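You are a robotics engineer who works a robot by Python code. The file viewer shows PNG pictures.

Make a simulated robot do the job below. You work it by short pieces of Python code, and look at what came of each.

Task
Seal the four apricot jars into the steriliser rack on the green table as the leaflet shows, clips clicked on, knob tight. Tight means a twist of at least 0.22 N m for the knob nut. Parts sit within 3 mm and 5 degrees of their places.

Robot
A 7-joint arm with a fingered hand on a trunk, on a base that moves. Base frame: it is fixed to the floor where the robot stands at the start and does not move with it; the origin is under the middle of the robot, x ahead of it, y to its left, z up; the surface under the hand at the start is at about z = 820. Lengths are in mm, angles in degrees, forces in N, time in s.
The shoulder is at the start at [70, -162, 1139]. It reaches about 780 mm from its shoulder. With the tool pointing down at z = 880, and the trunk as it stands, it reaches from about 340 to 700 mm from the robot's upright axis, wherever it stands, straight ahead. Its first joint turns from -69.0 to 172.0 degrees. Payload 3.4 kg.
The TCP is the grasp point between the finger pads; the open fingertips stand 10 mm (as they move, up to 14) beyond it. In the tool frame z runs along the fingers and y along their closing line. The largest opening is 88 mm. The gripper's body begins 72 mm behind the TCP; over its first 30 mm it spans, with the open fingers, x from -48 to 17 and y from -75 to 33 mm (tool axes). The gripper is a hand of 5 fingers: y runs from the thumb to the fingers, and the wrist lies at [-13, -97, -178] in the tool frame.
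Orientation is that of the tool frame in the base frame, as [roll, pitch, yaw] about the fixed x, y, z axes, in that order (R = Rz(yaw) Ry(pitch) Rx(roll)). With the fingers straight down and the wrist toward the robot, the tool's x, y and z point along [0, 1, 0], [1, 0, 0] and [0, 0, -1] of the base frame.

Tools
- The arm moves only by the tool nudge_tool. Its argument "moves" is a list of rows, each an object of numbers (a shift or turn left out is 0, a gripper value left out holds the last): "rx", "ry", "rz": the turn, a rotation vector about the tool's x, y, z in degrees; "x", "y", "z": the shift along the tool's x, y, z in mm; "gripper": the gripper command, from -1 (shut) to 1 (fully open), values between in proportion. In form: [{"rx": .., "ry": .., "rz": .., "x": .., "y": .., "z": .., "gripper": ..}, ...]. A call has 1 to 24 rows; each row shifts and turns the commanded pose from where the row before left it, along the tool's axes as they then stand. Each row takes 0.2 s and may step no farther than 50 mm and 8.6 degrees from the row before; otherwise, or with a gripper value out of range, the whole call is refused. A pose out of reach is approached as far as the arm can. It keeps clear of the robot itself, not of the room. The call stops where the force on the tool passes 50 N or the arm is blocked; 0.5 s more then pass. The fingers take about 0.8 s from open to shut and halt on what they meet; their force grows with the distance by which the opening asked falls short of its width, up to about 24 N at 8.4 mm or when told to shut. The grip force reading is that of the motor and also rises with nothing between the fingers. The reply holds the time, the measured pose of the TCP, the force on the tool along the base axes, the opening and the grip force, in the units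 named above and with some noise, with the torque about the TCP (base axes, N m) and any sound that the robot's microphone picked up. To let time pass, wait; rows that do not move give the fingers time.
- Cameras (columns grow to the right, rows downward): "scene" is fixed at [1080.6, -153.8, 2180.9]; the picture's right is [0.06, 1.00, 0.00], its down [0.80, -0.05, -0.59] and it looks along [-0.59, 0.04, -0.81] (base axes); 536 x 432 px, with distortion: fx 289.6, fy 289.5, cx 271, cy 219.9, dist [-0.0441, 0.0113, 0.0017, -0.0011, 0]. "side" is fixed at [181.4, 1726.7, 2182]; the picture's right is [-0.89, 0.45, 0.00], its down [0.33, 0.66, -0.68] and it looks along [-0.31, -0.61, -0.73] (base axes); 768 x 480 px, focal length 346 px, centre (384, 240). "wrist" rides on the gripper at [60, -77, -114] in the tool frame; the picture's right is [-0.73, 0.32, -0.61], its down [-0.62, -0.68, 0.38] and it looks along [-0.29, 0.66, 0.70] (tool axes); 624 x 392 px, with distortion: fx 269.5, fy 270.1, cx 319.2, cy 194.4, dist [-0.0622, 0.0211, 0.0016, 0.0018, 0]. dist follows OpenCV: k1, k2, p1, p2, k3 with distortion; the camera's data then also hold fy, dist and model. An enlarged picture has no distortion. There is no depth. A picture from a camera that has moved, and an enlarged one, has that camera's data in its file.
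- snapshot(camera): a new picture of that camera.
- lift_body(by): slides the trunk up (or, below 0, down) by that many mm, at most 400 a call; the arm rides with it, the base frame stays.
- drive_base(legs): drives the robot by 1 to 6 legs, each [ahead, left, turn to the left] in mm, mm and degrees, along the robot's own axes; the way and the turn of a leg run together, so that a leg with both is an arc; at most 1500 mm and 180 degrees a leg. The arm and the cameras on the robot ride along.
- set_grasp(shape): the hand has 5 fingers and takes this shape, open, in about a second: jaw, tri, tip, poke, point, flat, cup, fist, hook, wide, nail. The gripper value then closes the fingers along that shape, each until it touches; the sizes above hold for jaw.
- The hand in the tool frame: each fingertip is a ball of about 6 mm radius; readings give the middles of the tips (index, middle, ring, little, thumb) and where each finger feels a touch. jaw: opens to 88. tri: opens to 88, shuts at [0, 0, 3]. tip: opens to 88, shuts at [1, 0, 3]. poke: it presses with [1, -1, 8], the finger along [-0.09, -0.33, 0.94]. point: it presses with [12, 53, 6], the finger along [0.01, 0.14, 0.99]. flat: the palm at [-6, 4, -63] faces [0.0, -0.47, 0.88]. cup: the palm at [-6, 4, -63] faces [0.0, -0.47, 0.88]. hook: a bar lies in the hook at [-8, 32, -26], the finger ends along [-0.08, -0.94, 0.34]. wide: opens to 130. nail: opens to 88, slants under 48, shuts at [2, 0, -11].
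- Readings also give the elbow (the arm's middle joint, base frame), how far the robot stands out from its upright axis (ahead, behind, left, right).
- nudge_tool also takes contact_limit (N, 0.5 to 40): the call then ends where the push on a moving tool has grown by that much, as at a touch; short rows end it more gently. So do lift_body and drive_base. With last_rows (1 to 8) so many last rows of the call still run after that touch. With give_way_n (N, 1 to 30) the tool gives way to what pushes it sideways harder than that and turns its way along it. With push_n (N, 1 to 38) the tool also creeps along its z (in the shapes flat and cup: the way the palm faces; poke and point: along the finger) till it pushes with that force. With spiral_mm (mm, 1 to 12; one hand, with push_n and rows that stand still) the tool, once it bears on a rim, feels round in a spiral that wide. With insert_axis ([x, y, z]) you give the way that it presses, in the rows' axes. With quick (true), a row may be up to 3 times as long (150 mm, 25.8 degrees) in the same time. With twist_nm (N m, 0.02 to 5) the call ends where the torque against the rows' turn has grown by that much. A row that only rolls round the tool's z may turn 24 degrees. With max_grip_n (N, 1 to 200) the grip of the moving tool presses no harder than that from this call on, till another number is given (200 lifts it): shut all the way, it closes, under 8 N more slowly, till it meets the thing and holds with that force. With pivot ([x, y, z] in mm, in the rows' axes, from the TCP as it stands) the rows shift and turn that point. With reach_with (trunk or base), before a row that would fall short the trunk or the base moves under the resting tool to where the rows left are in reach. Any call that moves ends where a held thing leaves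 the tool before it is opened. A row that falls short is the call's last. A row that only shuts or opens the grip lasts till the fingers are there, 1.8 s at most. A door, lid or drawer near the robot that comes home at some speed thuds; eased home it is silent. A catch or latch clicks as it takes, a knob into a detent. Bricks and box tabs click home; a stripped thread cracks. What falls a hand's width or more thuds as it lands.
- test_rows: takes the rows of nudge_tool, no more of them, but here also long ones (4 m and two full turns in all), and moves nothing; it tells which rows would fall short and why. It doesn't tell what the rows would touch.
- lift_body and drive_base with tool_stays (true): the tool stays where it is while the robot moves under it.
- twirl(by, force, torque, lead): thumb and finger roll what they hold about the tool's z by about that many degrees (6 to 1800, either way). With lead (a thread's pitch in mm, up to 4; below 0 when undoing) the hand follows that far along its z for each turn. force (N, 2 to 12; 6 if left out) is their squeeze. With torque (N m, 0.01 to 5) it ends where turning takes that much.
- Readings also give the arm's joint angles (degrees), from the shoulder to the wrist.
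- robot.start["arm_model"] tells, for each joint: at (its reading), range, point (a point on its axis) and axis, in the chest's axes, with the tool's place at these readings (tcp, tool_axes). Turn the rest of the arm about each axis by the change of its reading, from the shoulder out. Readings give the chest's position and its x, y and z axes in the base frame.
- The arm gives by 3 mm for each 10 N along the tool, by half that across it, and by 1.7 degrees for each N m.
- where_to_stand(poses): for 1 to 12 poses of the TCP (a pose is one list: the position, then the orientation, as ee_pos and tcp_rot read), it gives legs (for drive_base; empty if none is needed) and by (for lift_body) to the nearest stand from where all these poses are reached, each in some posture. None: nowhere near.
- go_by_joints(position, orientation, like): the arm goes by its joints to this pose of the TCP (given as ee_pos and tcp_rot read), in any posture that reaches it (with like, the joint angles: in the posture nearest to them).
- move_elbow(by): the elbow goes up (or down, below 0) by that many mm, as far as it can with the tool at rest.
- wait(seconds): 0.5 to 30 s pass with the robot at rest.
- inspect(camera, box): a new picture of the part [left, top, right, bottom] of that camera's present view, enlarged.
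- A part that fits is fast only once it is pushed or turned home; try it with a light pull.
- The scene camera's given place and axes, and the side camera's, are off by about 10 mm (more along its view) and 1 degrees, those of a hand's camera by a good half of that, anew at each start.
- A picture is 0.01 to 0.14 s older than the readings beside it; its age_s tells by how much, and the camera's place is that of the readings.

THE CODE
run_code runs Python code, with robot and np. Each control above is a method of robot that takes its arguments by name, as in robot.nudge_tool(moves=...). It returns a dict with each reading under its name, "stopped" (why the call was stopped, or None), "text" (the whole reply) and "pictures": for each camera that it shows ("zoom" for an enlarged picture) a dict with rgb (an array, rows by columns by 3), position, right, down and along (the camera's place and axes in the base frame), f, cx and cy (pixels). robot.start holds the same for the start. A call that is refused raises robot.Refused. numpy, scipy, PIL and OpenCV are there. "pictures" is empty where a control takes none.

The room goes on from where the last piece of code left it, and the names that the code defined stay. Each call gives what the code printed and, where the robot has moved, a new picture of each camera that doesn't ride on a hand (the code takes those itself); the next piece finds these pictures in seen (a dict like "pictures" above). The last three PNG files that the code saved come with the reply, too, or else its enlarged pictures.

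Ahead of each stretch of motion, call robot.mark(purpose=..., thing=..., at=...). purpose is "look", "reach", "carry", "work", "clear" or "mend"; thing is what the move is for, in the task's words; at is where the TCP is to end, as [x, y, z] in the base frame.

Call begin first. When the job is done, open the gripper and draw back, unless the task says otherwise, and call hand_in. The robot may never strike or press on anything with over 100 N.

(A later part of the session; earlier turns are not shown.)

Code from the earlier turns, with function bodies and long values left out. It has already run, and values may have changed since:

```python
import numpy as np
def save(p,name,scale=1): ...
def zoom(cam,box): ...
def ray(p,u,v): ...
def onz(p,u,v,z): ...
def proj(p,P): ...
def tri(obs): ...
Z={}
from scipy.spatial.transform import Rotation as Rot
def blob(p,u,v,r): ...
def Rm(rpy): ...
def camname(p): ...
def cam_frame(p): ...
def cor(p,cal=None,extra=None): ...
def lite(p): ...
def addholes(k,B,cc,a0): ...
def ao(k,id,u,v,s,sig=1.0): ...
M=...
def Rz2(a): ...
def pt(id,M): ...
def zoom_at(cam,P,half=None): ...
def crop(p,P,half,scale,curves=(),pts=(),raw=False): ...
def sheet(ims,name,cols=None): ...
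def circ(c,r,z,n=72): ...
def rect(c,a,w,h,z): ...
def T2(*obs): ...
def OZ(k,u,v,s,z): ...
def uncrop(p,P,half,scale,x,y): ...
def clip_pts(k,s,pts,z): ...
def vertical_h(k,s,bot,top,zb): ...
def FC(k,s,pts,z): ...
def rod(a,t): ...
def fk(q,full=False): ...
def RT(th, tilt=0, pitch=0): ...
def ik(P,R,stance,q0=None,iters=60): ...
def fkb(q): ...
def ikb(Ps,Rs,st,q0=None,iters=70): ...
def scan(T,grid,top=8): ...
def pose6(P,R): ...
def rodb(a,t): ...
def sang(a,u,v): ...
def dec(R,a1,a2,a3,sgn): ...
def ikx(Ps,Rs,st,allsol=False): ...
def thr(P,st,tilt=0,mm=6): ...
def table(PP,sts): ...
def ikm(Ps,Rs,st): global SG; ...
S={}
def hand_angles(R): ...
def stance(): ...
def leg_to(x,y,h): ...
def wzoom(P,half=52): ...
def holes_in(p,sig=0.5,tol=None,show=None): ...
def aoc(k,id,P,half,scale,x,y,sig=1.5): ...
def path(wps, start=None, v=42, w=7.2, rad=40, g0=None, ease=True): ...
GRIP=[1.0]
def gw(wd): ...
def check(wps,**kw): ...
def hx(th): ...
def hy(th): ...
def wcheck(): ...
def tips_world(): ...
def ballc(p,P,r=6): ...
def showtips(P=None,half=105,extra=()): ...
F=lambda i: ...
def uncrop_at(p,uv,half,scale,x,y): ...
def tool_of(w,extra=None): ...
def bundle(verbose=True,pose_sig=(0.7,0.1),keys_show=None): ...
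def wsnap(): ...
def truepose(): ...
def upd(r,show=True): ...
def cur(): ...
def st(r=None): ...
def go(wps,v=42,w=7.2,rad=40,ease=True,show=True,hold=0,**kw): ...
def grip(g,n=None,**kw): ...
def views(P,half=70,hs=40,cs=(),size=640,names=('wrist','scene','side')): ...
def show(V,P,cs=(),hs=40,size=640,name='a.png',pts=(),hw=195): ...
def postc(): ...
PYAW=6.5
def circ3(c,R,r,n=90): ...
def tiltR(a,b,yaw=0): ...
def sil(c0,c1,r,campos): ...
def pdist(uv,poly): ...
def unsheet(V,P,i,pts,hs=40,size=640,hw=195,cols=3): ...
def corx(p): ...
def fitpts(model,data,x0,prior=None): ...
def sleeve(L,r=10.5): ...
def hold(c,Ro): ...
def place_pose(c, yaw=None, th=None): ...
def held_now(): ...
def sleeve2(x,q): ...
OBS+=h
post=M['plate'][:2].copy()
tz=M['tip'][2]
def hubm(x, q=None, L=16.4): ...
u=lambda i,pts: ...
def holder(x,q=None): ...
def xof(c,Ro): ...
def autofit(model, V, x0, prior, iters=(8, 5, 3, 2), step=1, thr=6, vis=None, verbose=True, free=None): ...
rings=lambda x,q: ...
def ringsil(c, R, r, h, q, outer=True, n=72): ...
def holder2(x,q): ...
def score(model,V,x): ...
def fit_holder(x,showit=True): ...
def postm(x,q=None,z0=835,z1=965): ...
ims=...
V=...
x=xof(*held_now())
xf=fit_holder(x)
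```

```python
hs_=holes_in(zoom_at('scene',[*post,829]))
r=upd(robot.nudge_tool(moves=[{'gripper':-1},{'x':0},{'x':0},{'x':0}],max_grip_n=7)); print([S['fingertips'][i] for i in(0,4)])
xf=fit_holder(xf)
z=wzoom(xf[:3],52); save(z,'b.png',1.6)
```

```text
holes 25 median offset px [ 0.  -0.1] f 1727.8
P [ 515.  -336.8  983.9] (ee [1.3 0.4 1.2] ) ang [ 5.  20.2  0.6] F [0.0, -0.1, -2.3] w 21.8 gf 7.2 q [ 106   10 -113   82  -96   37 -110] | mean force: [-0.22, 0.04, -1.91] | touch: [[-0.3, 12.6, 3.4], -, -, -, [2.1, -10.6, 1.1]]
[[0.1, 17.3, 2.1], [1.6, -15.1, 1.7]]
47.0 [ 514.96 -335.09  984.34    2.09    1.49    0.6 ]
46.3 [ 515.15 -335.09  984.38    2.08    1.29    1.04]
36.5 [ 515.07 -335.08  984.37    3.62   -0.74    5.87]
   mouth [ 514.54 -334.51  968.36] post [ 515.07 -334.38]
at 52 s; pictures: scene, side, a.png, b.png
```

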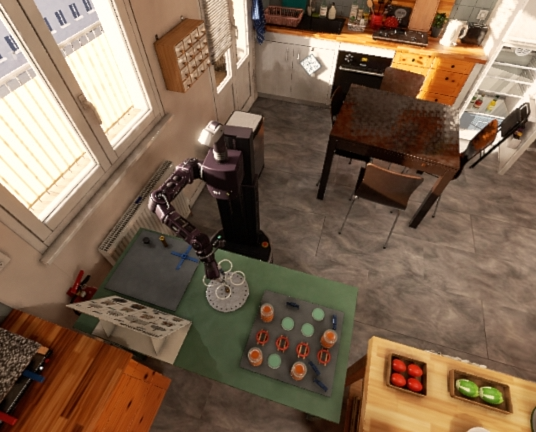

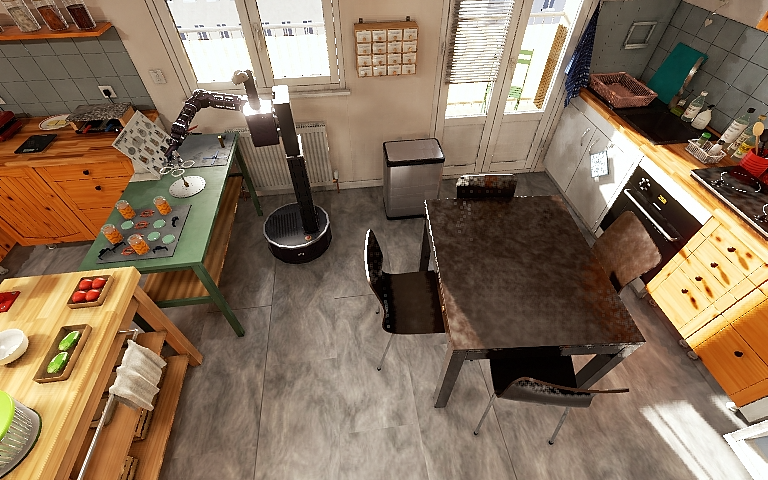

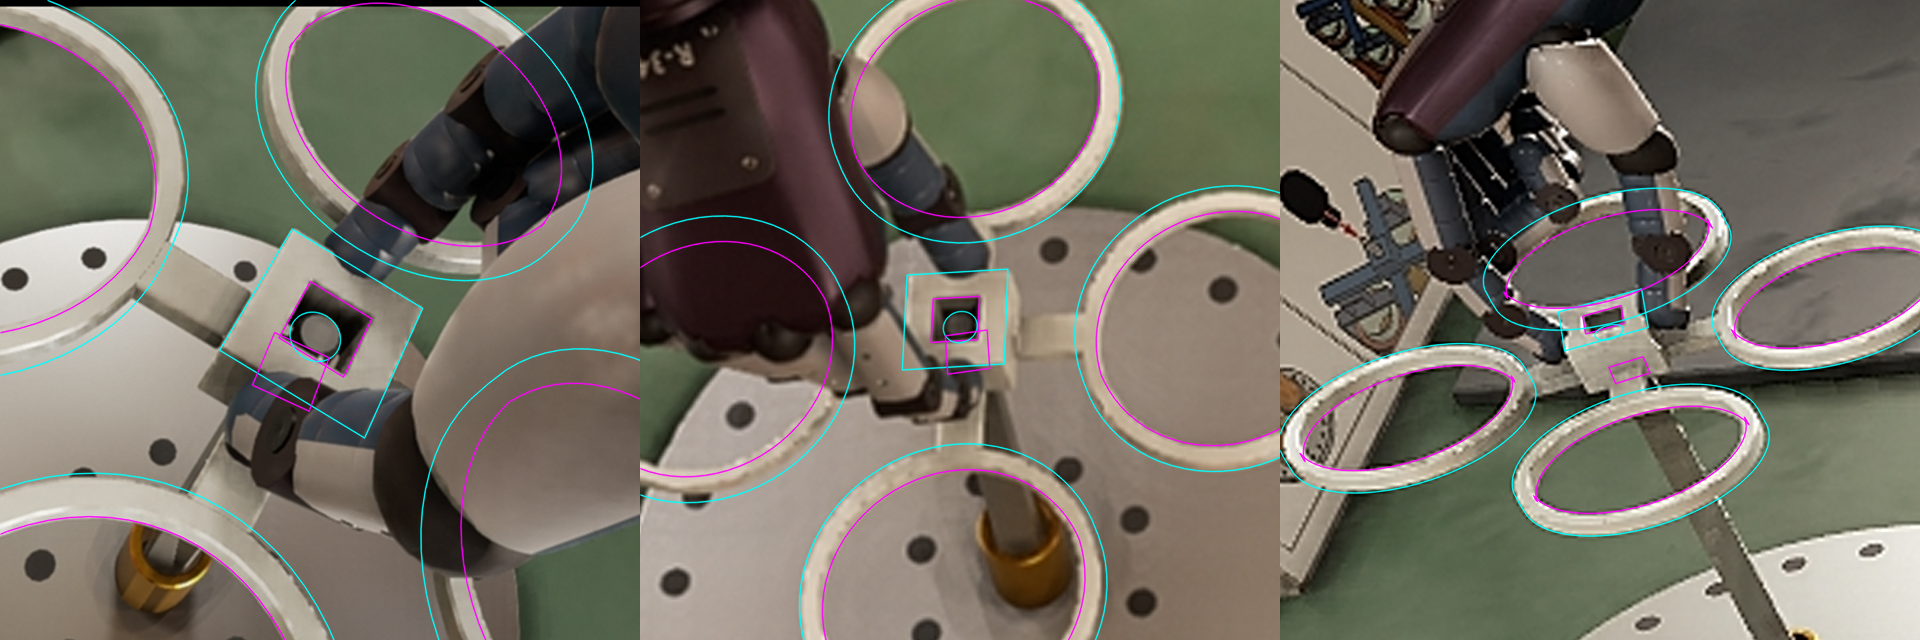

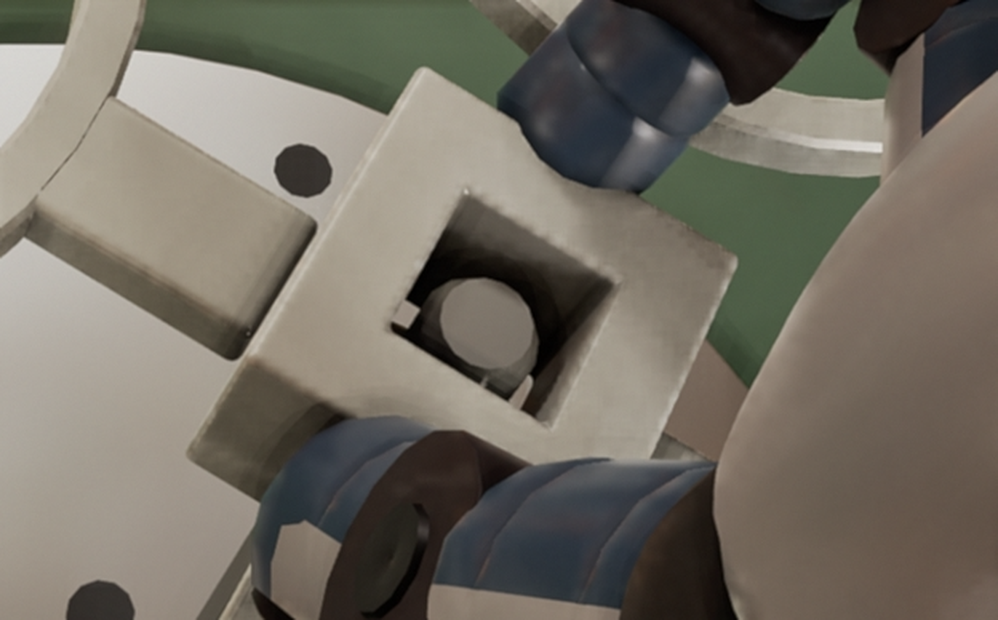

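```python
hold(xf[:3],tiltR(*xf[3:]))
go([place_pose([*post,985],yaw=PYAW),place_pose([*post,975],yaw=PYAW)],v=2,w=2,rad=.3,contact_limit=3)
x=xof(*held_now()); print(x.round(2),[S['fingertips'][i] for i in(0,4)])
xf=fit_holder(x)
```

```text
in hand [1.73 0.1  0.13] [ 0.309  0.012 -0.951]
P [ 514.9 -335.8  973.9] (ee [2.3 0.1 1.1] ) ang [11.  18.2 -0.4] F [-0.2, 0.7, -1.4] w 19.3 gf 6.8 q [ 104   10 -112   81  -94   36 -119] | touch: [[0.2, 12.8, 2.3], -, -, -, [-0.4, -11.2, 2.3]]
   off target [-0.4  0.2 -0.7] [0.1 0.3 0.1] stopped: None
[ 514.65 -334.18  974.35    0.13    0.29    6.62] [[-0.2, 16.2, 3.0], [1.0, -14.7, 2.1]]
33.3 [ 514.52 -334.26  975.06   -0.29    1.19    5.43]
42.2 [ 514.57 -335.08  975.23    2.42    1.34    9.55]
44.9 [ 514.52 -335.12  975.31    2.55    0.65   10.78]
   mouth [ 514.33 -334.4   959.32] post [ 515.07 -334.38]
at 54 s; pictures: scene, side, a.png
```

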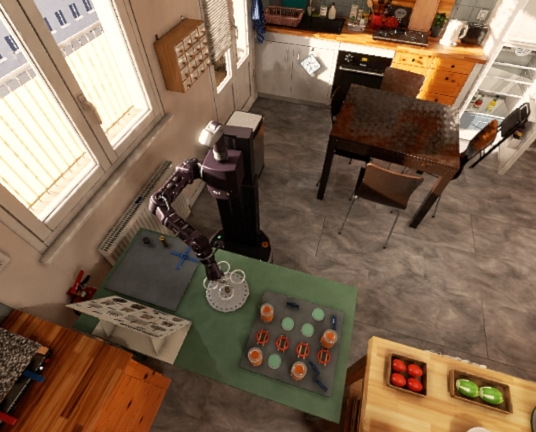

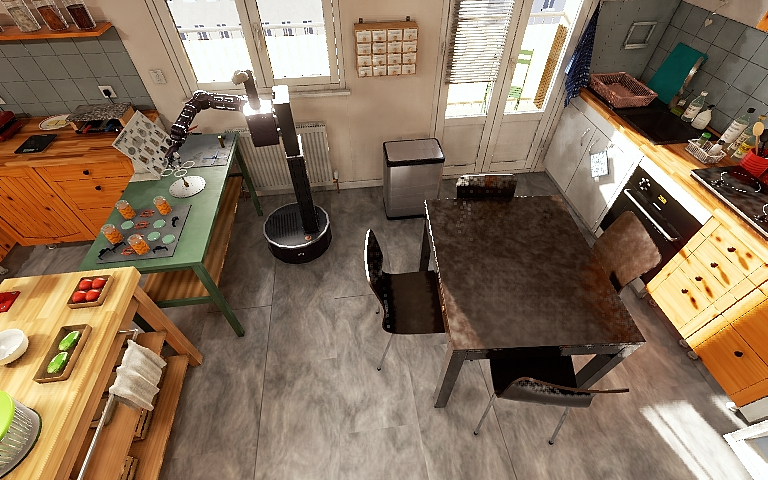

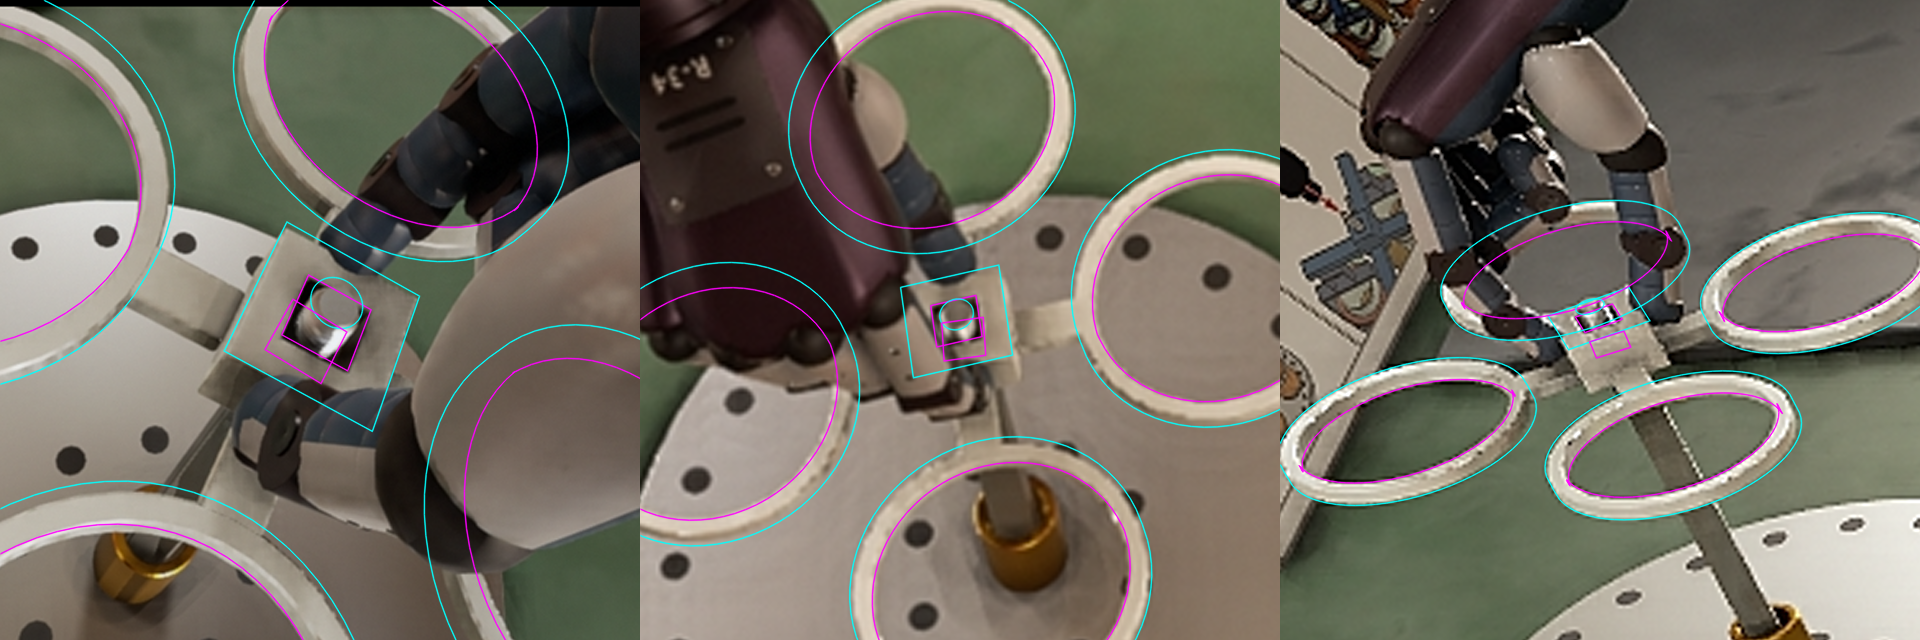

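```python
P,R=cur(); cg=np.array([0.5,0.7,2.3]); zc=(P+R@cg)[2]
R2=RT(6.6,26)
go([(np.r_[post,zc-25]-R2@cg,R2),(np.r_[post,866]-R2@cg,R2)],v=5,w=2,rad=2,contact_limit=4)
xf=fit_holder(np.r_[post,cur()[0][2]+1,0,0,6.5]); print([S['fingertips'][i] for i in(0,4)])
```

```text
P [ 514.9 -336.2  874. ] (ee [ 1.4 -0.2  0.6] ) ang [ 6.7 25.8 -0.3] F [0.4, 0.7, 0.3] w 20.4 gf 7.0 q [  91   10 -116   78 -111   24 -104] | touch: [[0.3, 12.8, 2.8], -, -, -, [-0.4, -10.5, 1.9]] | stopped in row 23: the force on the tool changed by as much as was asked; the commanded pose now lies on the row's line, as far along as the tool got
   off target [ 0.3 -0.3  6.2] [-0.2 -0.4  0.1] stopped: stopped in row 23: the force on the tool changed by as much as was asked; the commanded pose now lies on the row's line, as far along as the tool got
38.2 [ 514.76 -335.26  874.22    1.      2.03    2.74]
43.7 [ 514.25 -335.23  874.02    0.43   -0.32    6.79]
43.8 [ 514.33 -335.16  874.1     0.4    -0.39    6.98]
   mouth [ 514.44 -335.04  858.1 ] post [ 515.07 -334.38]
[[-0.2, 16.2, 3.0], [0.2, -16.5, 2.0]]
at 60 s; pictures: scene, side, a.png
```

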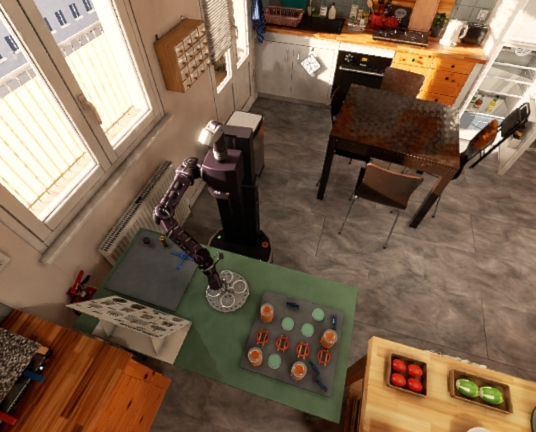

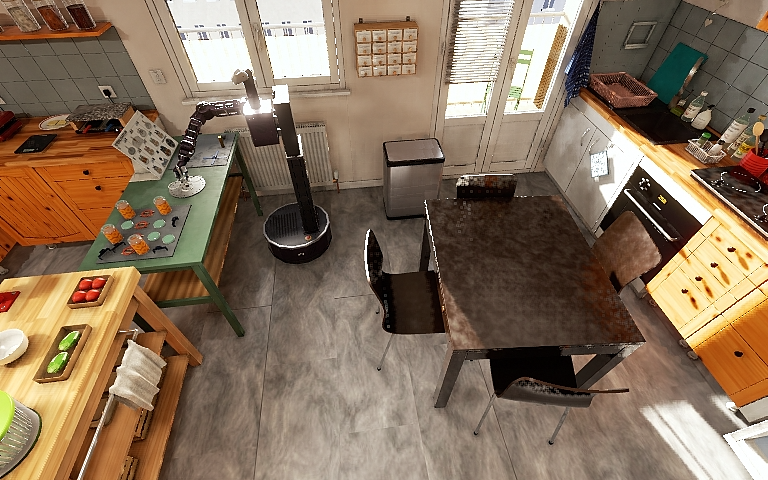

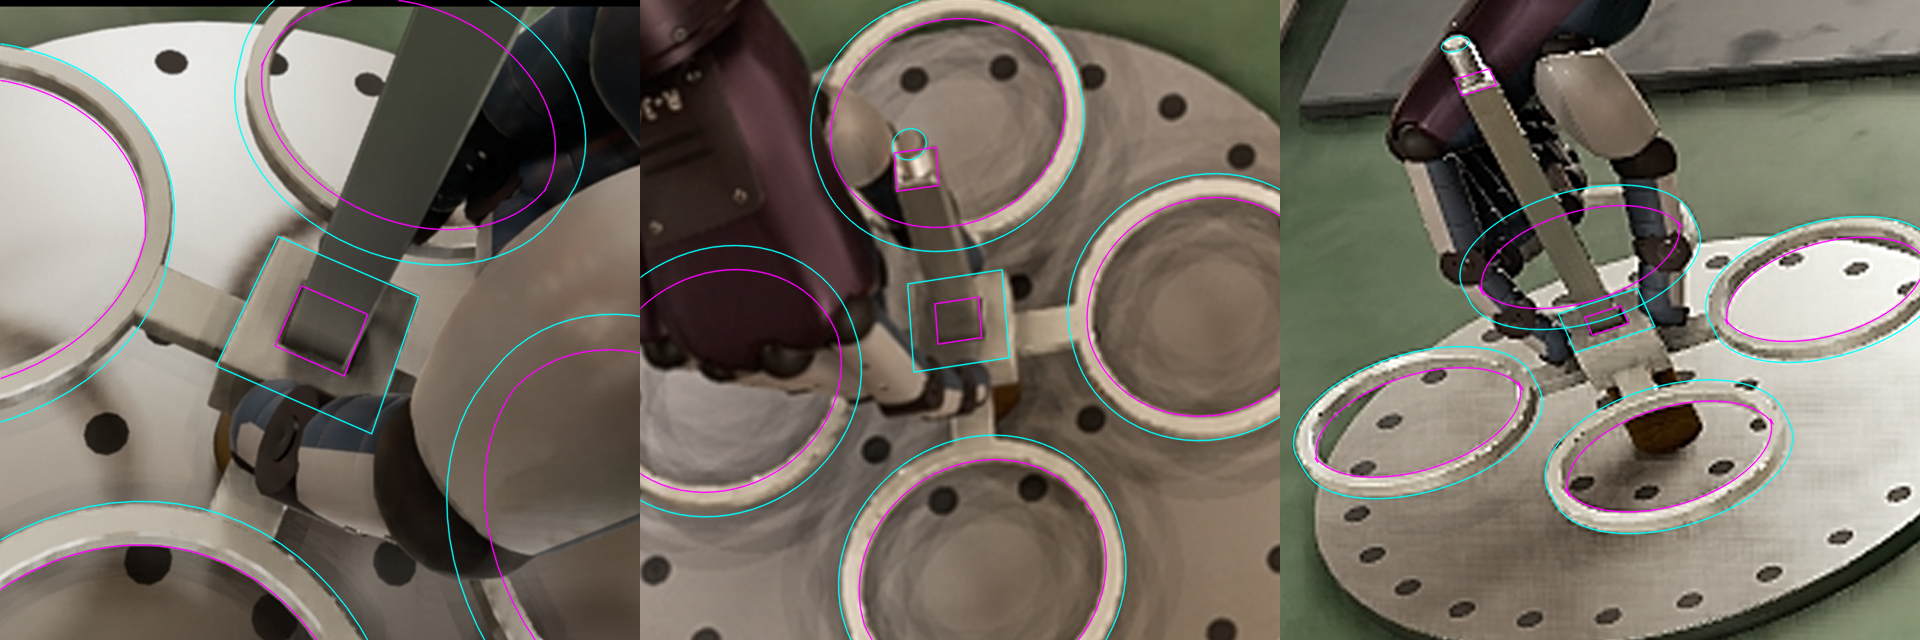

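```python
P,R=cur(); ls=M['ls']
robot.mark(purpose='clear',thing='ring holder',at=(P-45*hx(6.6)+[0,0,45]).round(0).tolist())
grip(gw(32),200)
Rg=RT(5,0); G=np.r_[ls[:2],ls[2]-7]
wps=[(P+[0,0,20],R),(P-50*hx(6.6)+[0,0,50],R),((P+G)/2*[1,1,0]+[0,0,965],RT(5,12)),(G+[0,0,65],Rg),(G+[0,0,32],Rg)]
check(wps+[(G,Rg)],rad=[12,30,150,25,5])
```

```text
P [ 514.8 -336.2  873.8] (ee [ 1.4 -0.2  0.6] ) ang [ 6.7 25.8 -0.3] F [0.0, -0.4, 0.3] w 31.6 gf 0.0 q [  91   10 -116   78 -111   24 -104] | mean force: [0.06, 0.04, 0.23]
   tips [[0.1, 21.3, 3.4], [-6.8, -3.3, -40.9], [0.1, -22.1, 2.6]]
15 rows; my margins [37. 42. 44. 40. 37. 30. 23. 18. 13. 10.  8.  7.  8.  8.  9.]
every row is in reach
fingertips at the last pose, as now bent (base frame): [[263.0, -682.0, 899.0], [239.0, -691.0, 943.0], [238.0, -705.0, 951.0], [238.0, -715.0, 956.0], [220.0, -686.0, 899.0]]
at 61 s; pictures: scene, side
```

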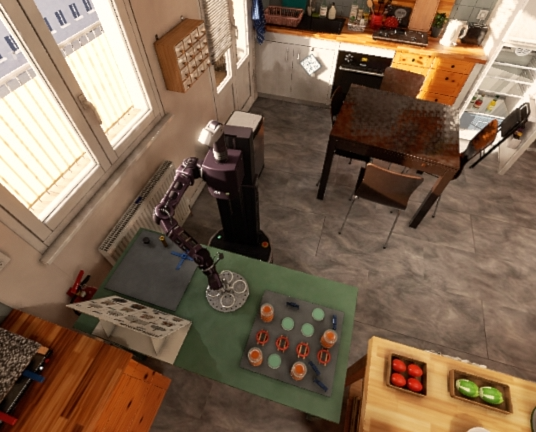

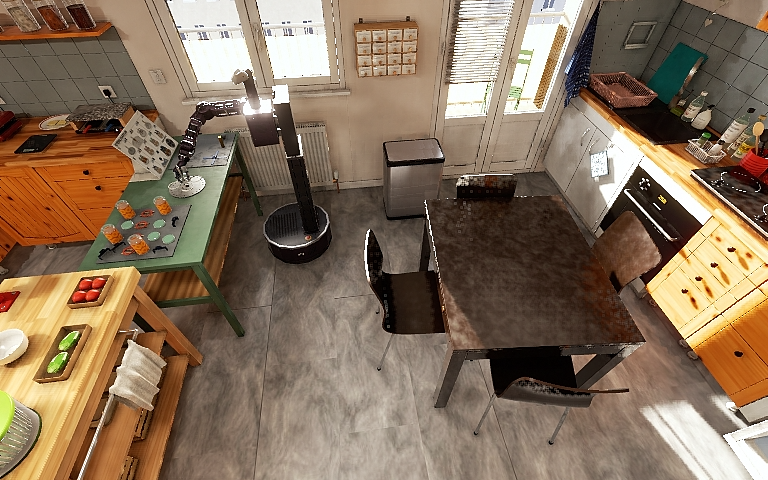

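```python
def path(wps,start=None,v=42,w=7.2,rad=40,g0=None,ease=True):
    P0,R0=start or cur(); g=GRIP[0] if g0 is None else g0
    Ps=[np.array(P0,float)]; Rs=[R0]; Gs=[g]
    for wp in wps:
        Ps.append(np.array(wp[0],float)); Rs.append(Rs[-1] if wp[1] is None else wp[1]); Gs.append(Gs[-1] if len(wp)<3 or wp[2] is None else wp[2])
    n=len(Ps)-1; L=[np.linalg.norm(Ps[i+1]-Ps[i]) for i in range(n)]
    DR=[Rot.from_matrix(Rs[i].T@Rs[i+1]).as_rotvec() for i in range(n)]
    def lin(t):
        i=min(int(t),n-1); a=t-i
        return Ps[i]*(1-a)+Ps[i+1]*a, Rs[i]@Rot.from_rotvec(DR[i]*a).as_matrix(), Gs[i]*(1-a)+Gs[i+1]*a
    rads=np.broadcast_to(rad,(max(n-1,1),)) if np.ndim(rad)==0 else list(rad)+[5]*n
    def at(t):
        P,R,G=lin(t); k=int(round(t))
        if 0<k<n:
            a=min(.45,rads[k-1]/max(L[k-1],1e-6)); b=min(.45,rads[k-1]/max(L[k],1e-6))
            if k-a<t<k+b:
                s=(t-(k-a))/a/2 if t<k else .5+(t-k)/b/2
                P=(1-s)**2*lin(k-a)[0]+2*s*(1-s)*Ps[k]+s*s*lin(k+b)[0]
        return P,R,G
    ts=np.linspace(0,n,60*n+1); D=[at(t) for t in ts]
    ds=[max(np.linalg.norm(D[i+1][0]-D[i][0])/v,np.degrees(np.linalg.norm(DR[min(i//60,n-1)]))/60/w,abs(D[i+1][2]-D[i][2])/0.6,1e-9) for i in range(len(ts)-1)]
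    s=np.r_[0,np.cumsum(ds)]; T=s[-1]
    up,dn=([.25,.6],[.75,.45,.2,.06]) if v>20 else ([.6],[.7,.3]) if ease else ([],[])
    for N in range(1,300):
        prof=np.ones(N)
        for i,a in enumerate(up[:N]): prof[i]=min(prof[i],a)
        for i,a in enumerate(dn[::-1][:N]): prof[N-1-i]=min(prof[N-1-i],a)
        if prof.sum()>=T-1e-6: break
    sk=np.cumsum(prof)/prof.sum()*T
    rows=[]; P,R=Ps[0],Rs[0]; poses=[]
    for x in sk:
        Pn,Rn,G=at(float(np.interp(x,s,ts))); d=R.T@(Pn-P); rv=Rot.from_matrix(R.T@Rn).as_rotvec(degrees=True)
        row={a:round(float(b),3) for a,b in zip(('x','y','z','rx','ry','rz'),np.r_[d,rv])}
        if len(set(Gs))>1: row['gripper']=round(float(np.clip(G,-1,1)),3)
        rows.append(row); P,R=Pn,Rn; poses.append((Pn,Rn))
    return rows,poses,Gs[-1]
robot.mark(purpose='reach',thing='long spacer sleeve',at=G.round(0).tolist())
go(wps,rad=[12,30,150,25])
upd(robot.set_grasp(shape='tri')); GRIP[0]=1.0
V=views(ls,80); show(V,ls,[circ(ls,10.3,ls[2]),circ(ls,7.6,ls[2]),circ(ls,10.3,829)],hs=70)
```

```text
P [ 240.9 -685.   932.2] (ee [ 1.6  1.  -0.3] ) ang [ 4.7  0.  -0.1] F [-0.3, -0.2, 0.7] w 31.7 gf 0.0 q [ 118   94 -125  137 -116   54 -147] | 
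   off target [-0.4 -0.3 -2.2] [ 0.  -0.1 -0.3] stopped: None
P [ 240.7 -685.   932.2] (ee [ 1.6  1.  -0.3] ) ang [ 4.7  0.  -0.1] F [0.4, 0.2, 0.2] w 84.4 gf 0.1 q [ 118   94 -125  137 -116   54 -147] |
at 66 s; pictures: scene, side, a.png
```

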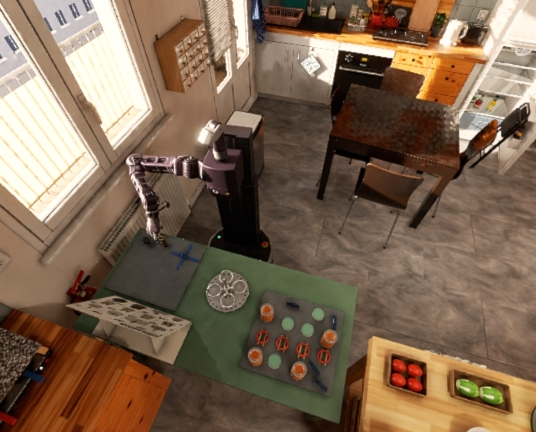

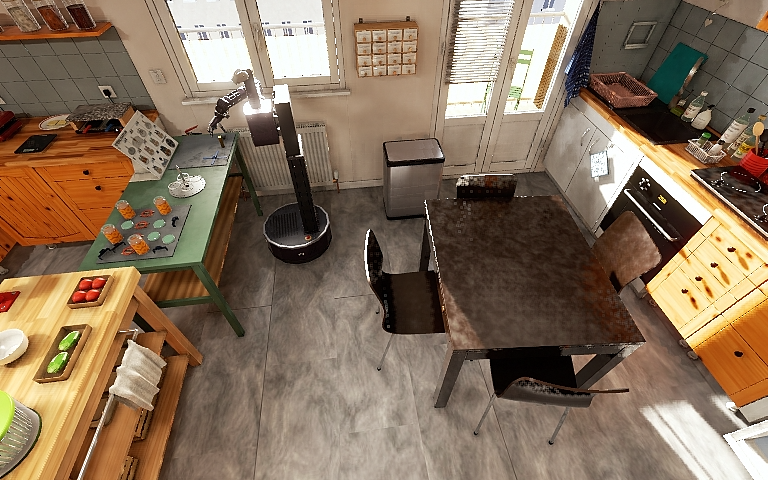

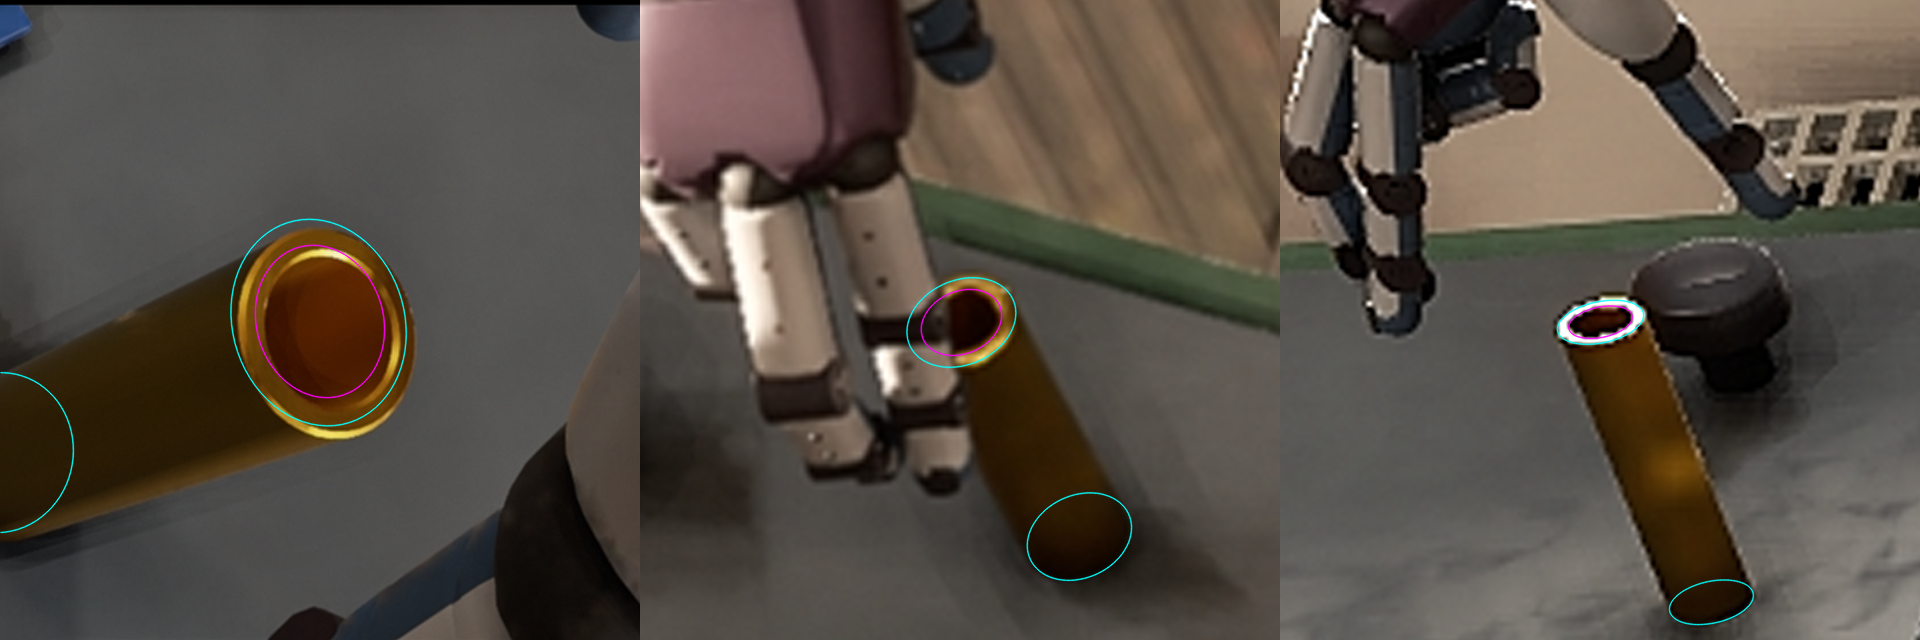

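```python
uv=unsheet(V,ls,0,[(327,333)],hs=70)[0]; lsw=onz(cor(V[0]),*uv,ls[2]); print(lsw,ls)
OBS.append((lite(V[0]),('P','ls'),*uv,1.5))
G=np.r_[lsw[:2],ls[2]-7]
go([(G+[0,0,12],Rg,gw(40)),(G,Rg)],v=12,rad=4,hold=1)
print('sleeve in tool',(cur()[1].T@(lsw-cur()[0])).round(1),[S['fingertips'][i] for i in(0,1,4)])
if abs((cur()[1].T@(lsw-cur()[0]))[0])<1.6: grip(-1,8)
V=views(ls,80); show(V,ls,[circ(lsw,10.3,ls[2]),circ(lsw,10.3,829)],hs=70)
```

```text
[ 240.65538475 -685.94926287  909.40325399] [ 241.36361335 -684.68909222  909.40325399]
P [ 240.2 -685.7  903.2] (ee [2.6 0.5 0.8] ) ang [ 5.3  0.1 -0.1] F [0.4, 0.3, -0.5] w 39.9 gf 0.1 q [ 113   93 -128  135 -122   48 -145] | 
   off target [-0.4  0.2  0.8] [ 0.1 -0.1  0.3] stopped: None
sleeve in tool [-0.2  0.4 -6.2] [[6.3, 26.3, 4.1], [-8.0, 25.3, 2.6], [0.0, -25.8, 2.1]]
P [ 240.2 -685.9  902.7] (ee [1.8 1.2 0.6] ) ang [ 5.3  0.1 -0.1] F [-0.1, 0.3, -0.2] w 14.3 gf 6.3 q [ 113   93 -128  135 -122   48 -145] | mean force: [0.28, 0.14, 0.13] | touch: [[4.5, 8.0, 4.3], [-5.6, 10.2, 3.0], -, -, [-0.5, -10.0, 1.5]]
   tips [[7.0, 11.3, 4.4], [-6.6, 12.6, 3.3], [0.2, -14.7, 2.0]]
at 69 s; pictures: scene, side, a.png
```

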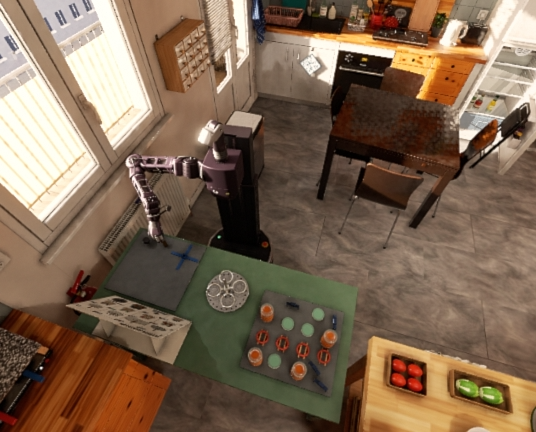

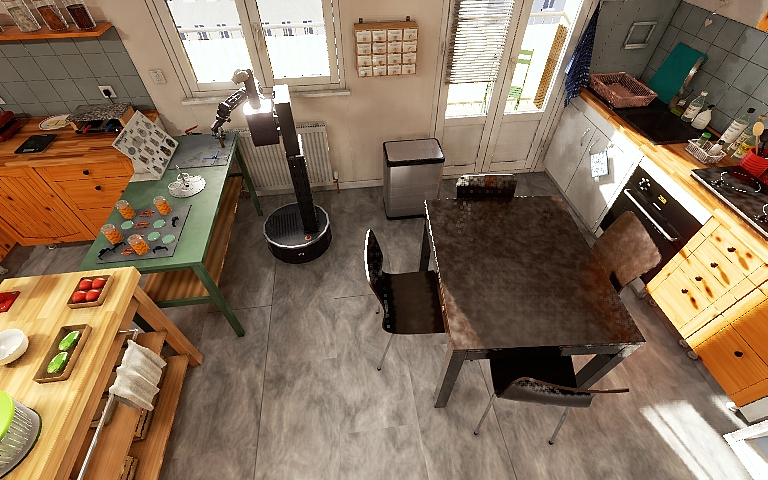

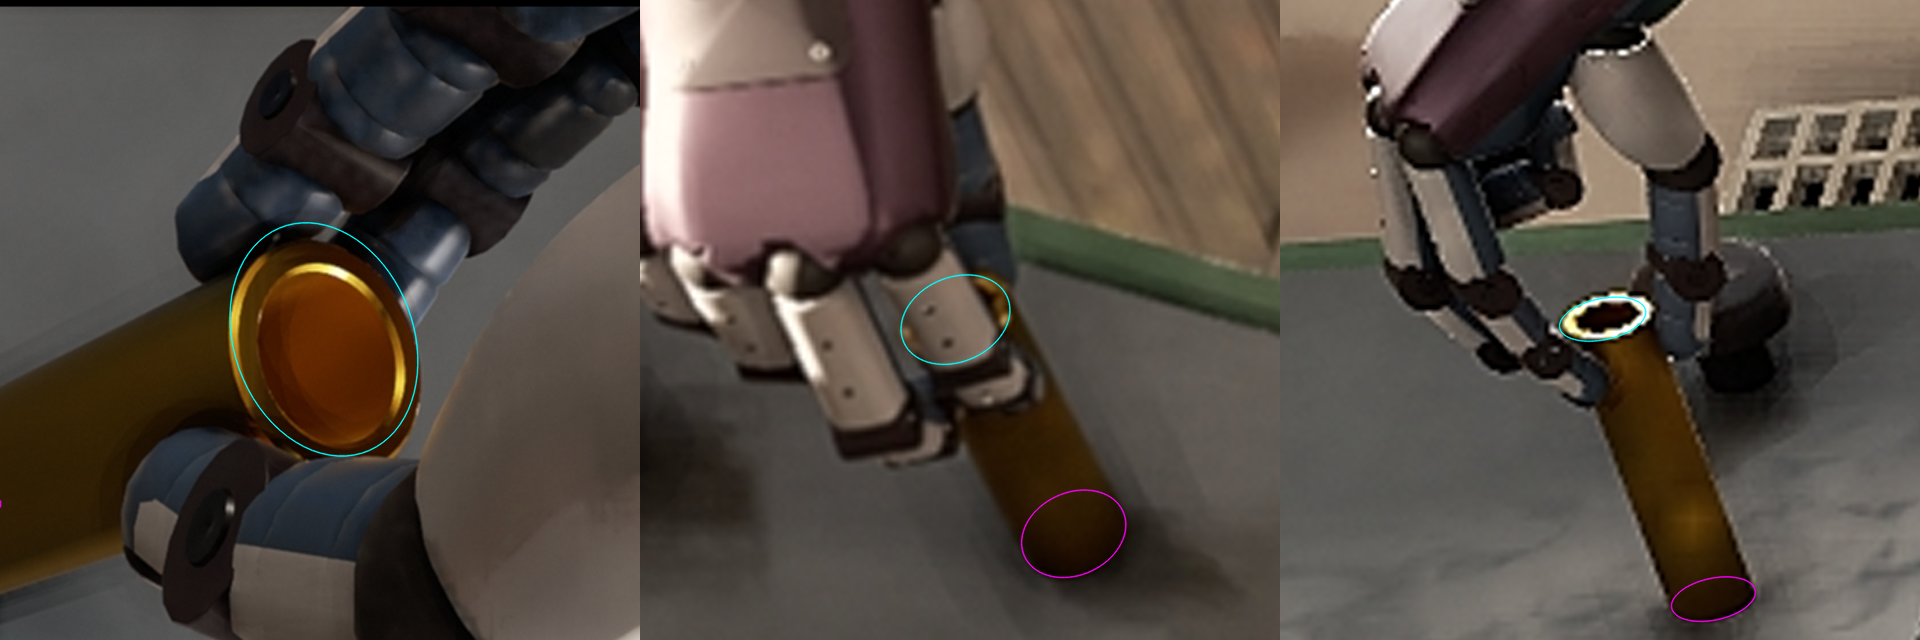

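```python
assert S['grasp_force']>4
hold(np.r_[lsw[:2]-[0.5,0],829],np.eye(3)); P0,R0=cur()
H,Rp=place_pose([*post,tz+10],th=0)
robot.mark(purpose='carry',thing='long spacer sleeve',at=[*post.round(0),948])
wps=[(P0+[0,0,70],R0),(np.r_[(P0*.45+H*.55)[:2],H[2]+20],None),(H+[0,0,20],Rp),(H,Rp)]
go(wps,v=36,rad=[40,120,18],hold=1)
def sleeve_sil(L,r=10.25):
    def m(x,q):
        R=tiltR(x[3],x[4]); b=np.array(x[:3]); t=b+L*R[:,2]; s=sil(b,t,r,q['position'])
        return {'rim':ringsil(t,R,r,0,q),'s0':np.linspace(s[0][0],s[0][-1],50),'s1':np.linspace(s[1][0],s[1][-1],50),'bot':circ3(b,R,r,40)}
    return m
c,Ro=held_now(); x=xof(c,Ro)[:5]; Pm=c+[0,0,25]; V=views(Pm,110)
ims=show(V,Pm,lambda z:list(sleeve_sil(80.4)(x,cor(z)).values())+postc(),hs=65,name=None)
xs=autofit(sleeve_sil(80.4),V,x,[6,6,1.5,6,6],iters=(20,12,8,5,3,2)); print(x.round(2),post)
ims+=show(V,Pm,lambda z:list(sleeve_sil(80.4)(xs,cor(z)).values())+postc(),hs=65,name=None); sheet(ims,'a.png',3)
```

```text
in hand [-0.19 -0.12 73.67] [ 0.003  0.002 -1.   ]
P [ 516.7 -333.9 1064.5] (ee [ 0.8 -1.5 -0.6] ) ang [-0.1  0.1  0.1] F [0.2, 0.5, -1.0] w 11.2 gf 7.8 q [ 112    1 -102   74  -99   67 -115] | touch: [[5.0, 5.8, 3.8], [-5.3, 8.8, 2.5], -, -, [0.0, -11.0, 3.0]]
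   off target [1.6 0.4 0.5] [-0.1  0.2 -0.1] stopped: None
autofit [ 514.94 -334.18  989.98    0.75    0.28] n [161, 151, 195] inl 0.58
[ 516.48 -334.06  990.85   -0.09    0.18] [ 515.06672012 -334.37742079]
at 74 s; pictures: scene, side, a.png
```

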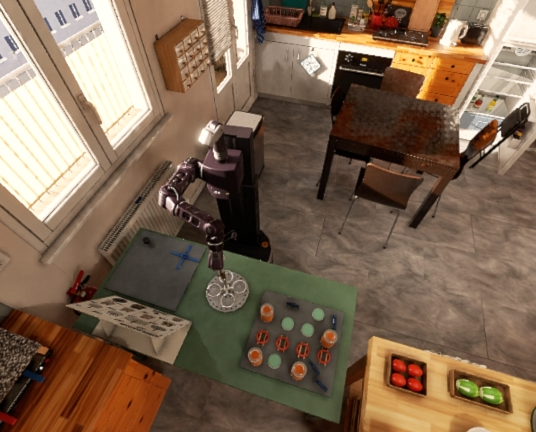

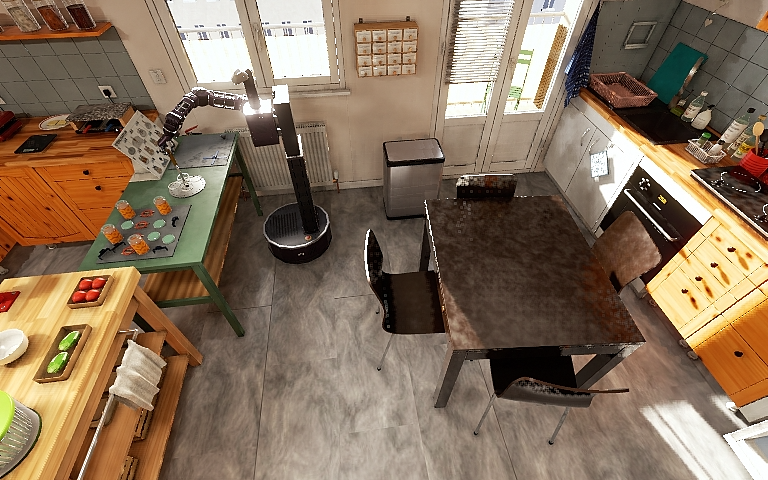

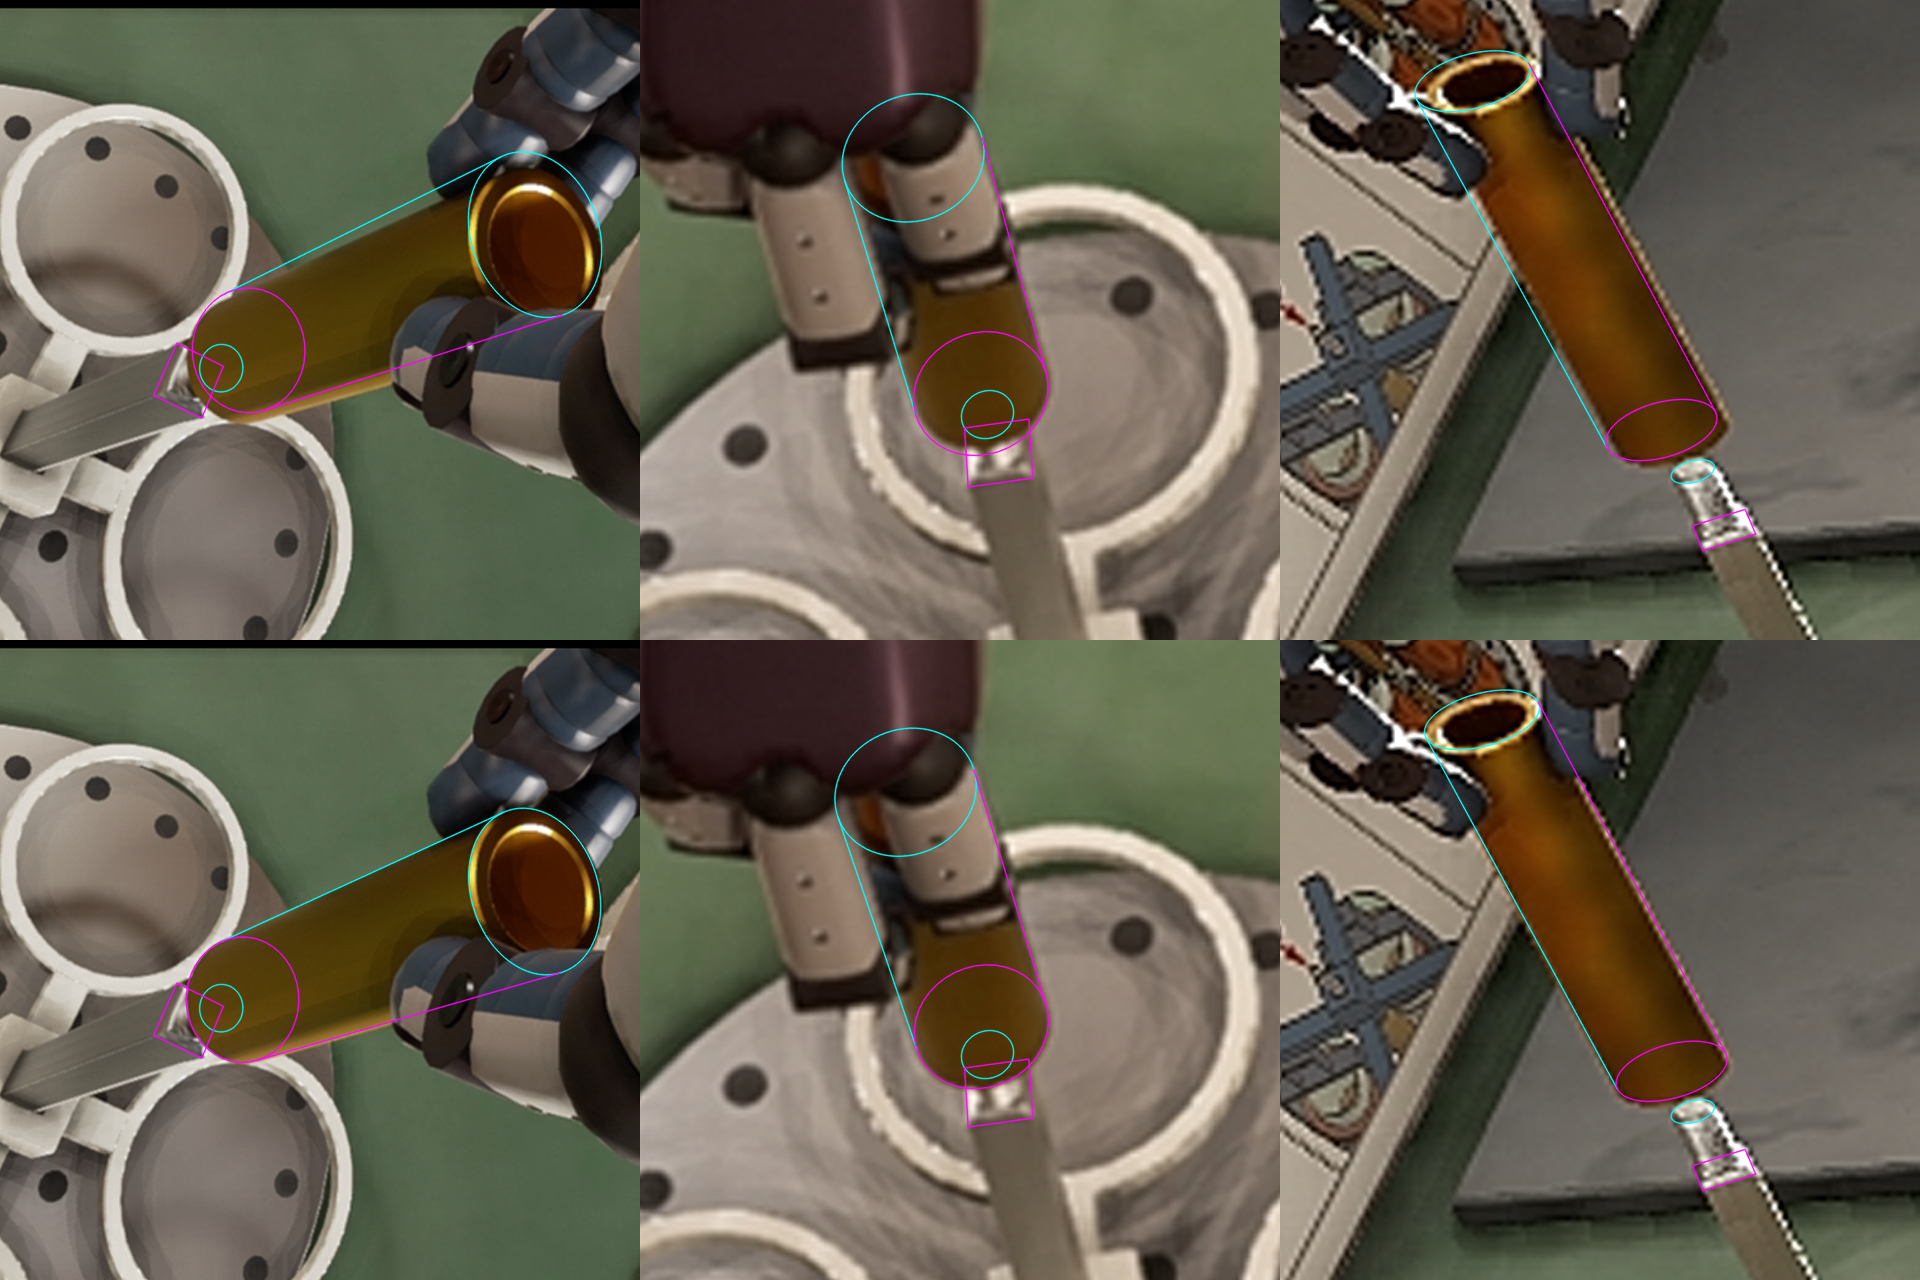

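```python
hold(xs[:3],tiltR(xs[3],xs[4]))
r=go([place_pose([*post,982]),place_pose([*post,869])],v=5,w=2,rad=1,contact_limit=4)
c,Ro=held_now(); x=xof(c,Ro)[:5]; print(x.round(2)); Pm=c+[0,0,45]; V=views(Pm,130)
show(V,Pm,lambda z:list(sleeve_sil(80.4)(x,cor(z)).values())+postc(),hs=85)
```

```text
in hand [-0.31 -1.65 74.54] [-0.012  0.003 -1.   ]
P [ 517.3 -331.5  947.7] (ee [ 1.6 -0.6  0.4] ) ang [ 0.1 -0.7 -0.2] F [1.0, -0.2, 1.0] w 13.4 gf 8.0 q [ 101    0 -110   77 -112   60 -104] | touch: [[4.2, 5.1, 3.3], [-5.6, 9.0, 1.4], -, -, [-0.6, -10.4, 1.4]] | stopped in row 2: the force on the tool changed by as much as was asked; the commanded pose now lies on the row's line, as far along as the tool got
   off target [0.9 1.7 4.2] [-0.  -0.   0.2] stopped: stopped in row 2: the force on the tool changed by as much as was asked; the commanded pose now lies on the row's line, as far along as the tool got
[ 515.94 -332.73  873.17   -0.     -0.  ]
at 80 s; pictures: scene, side, a.png
```

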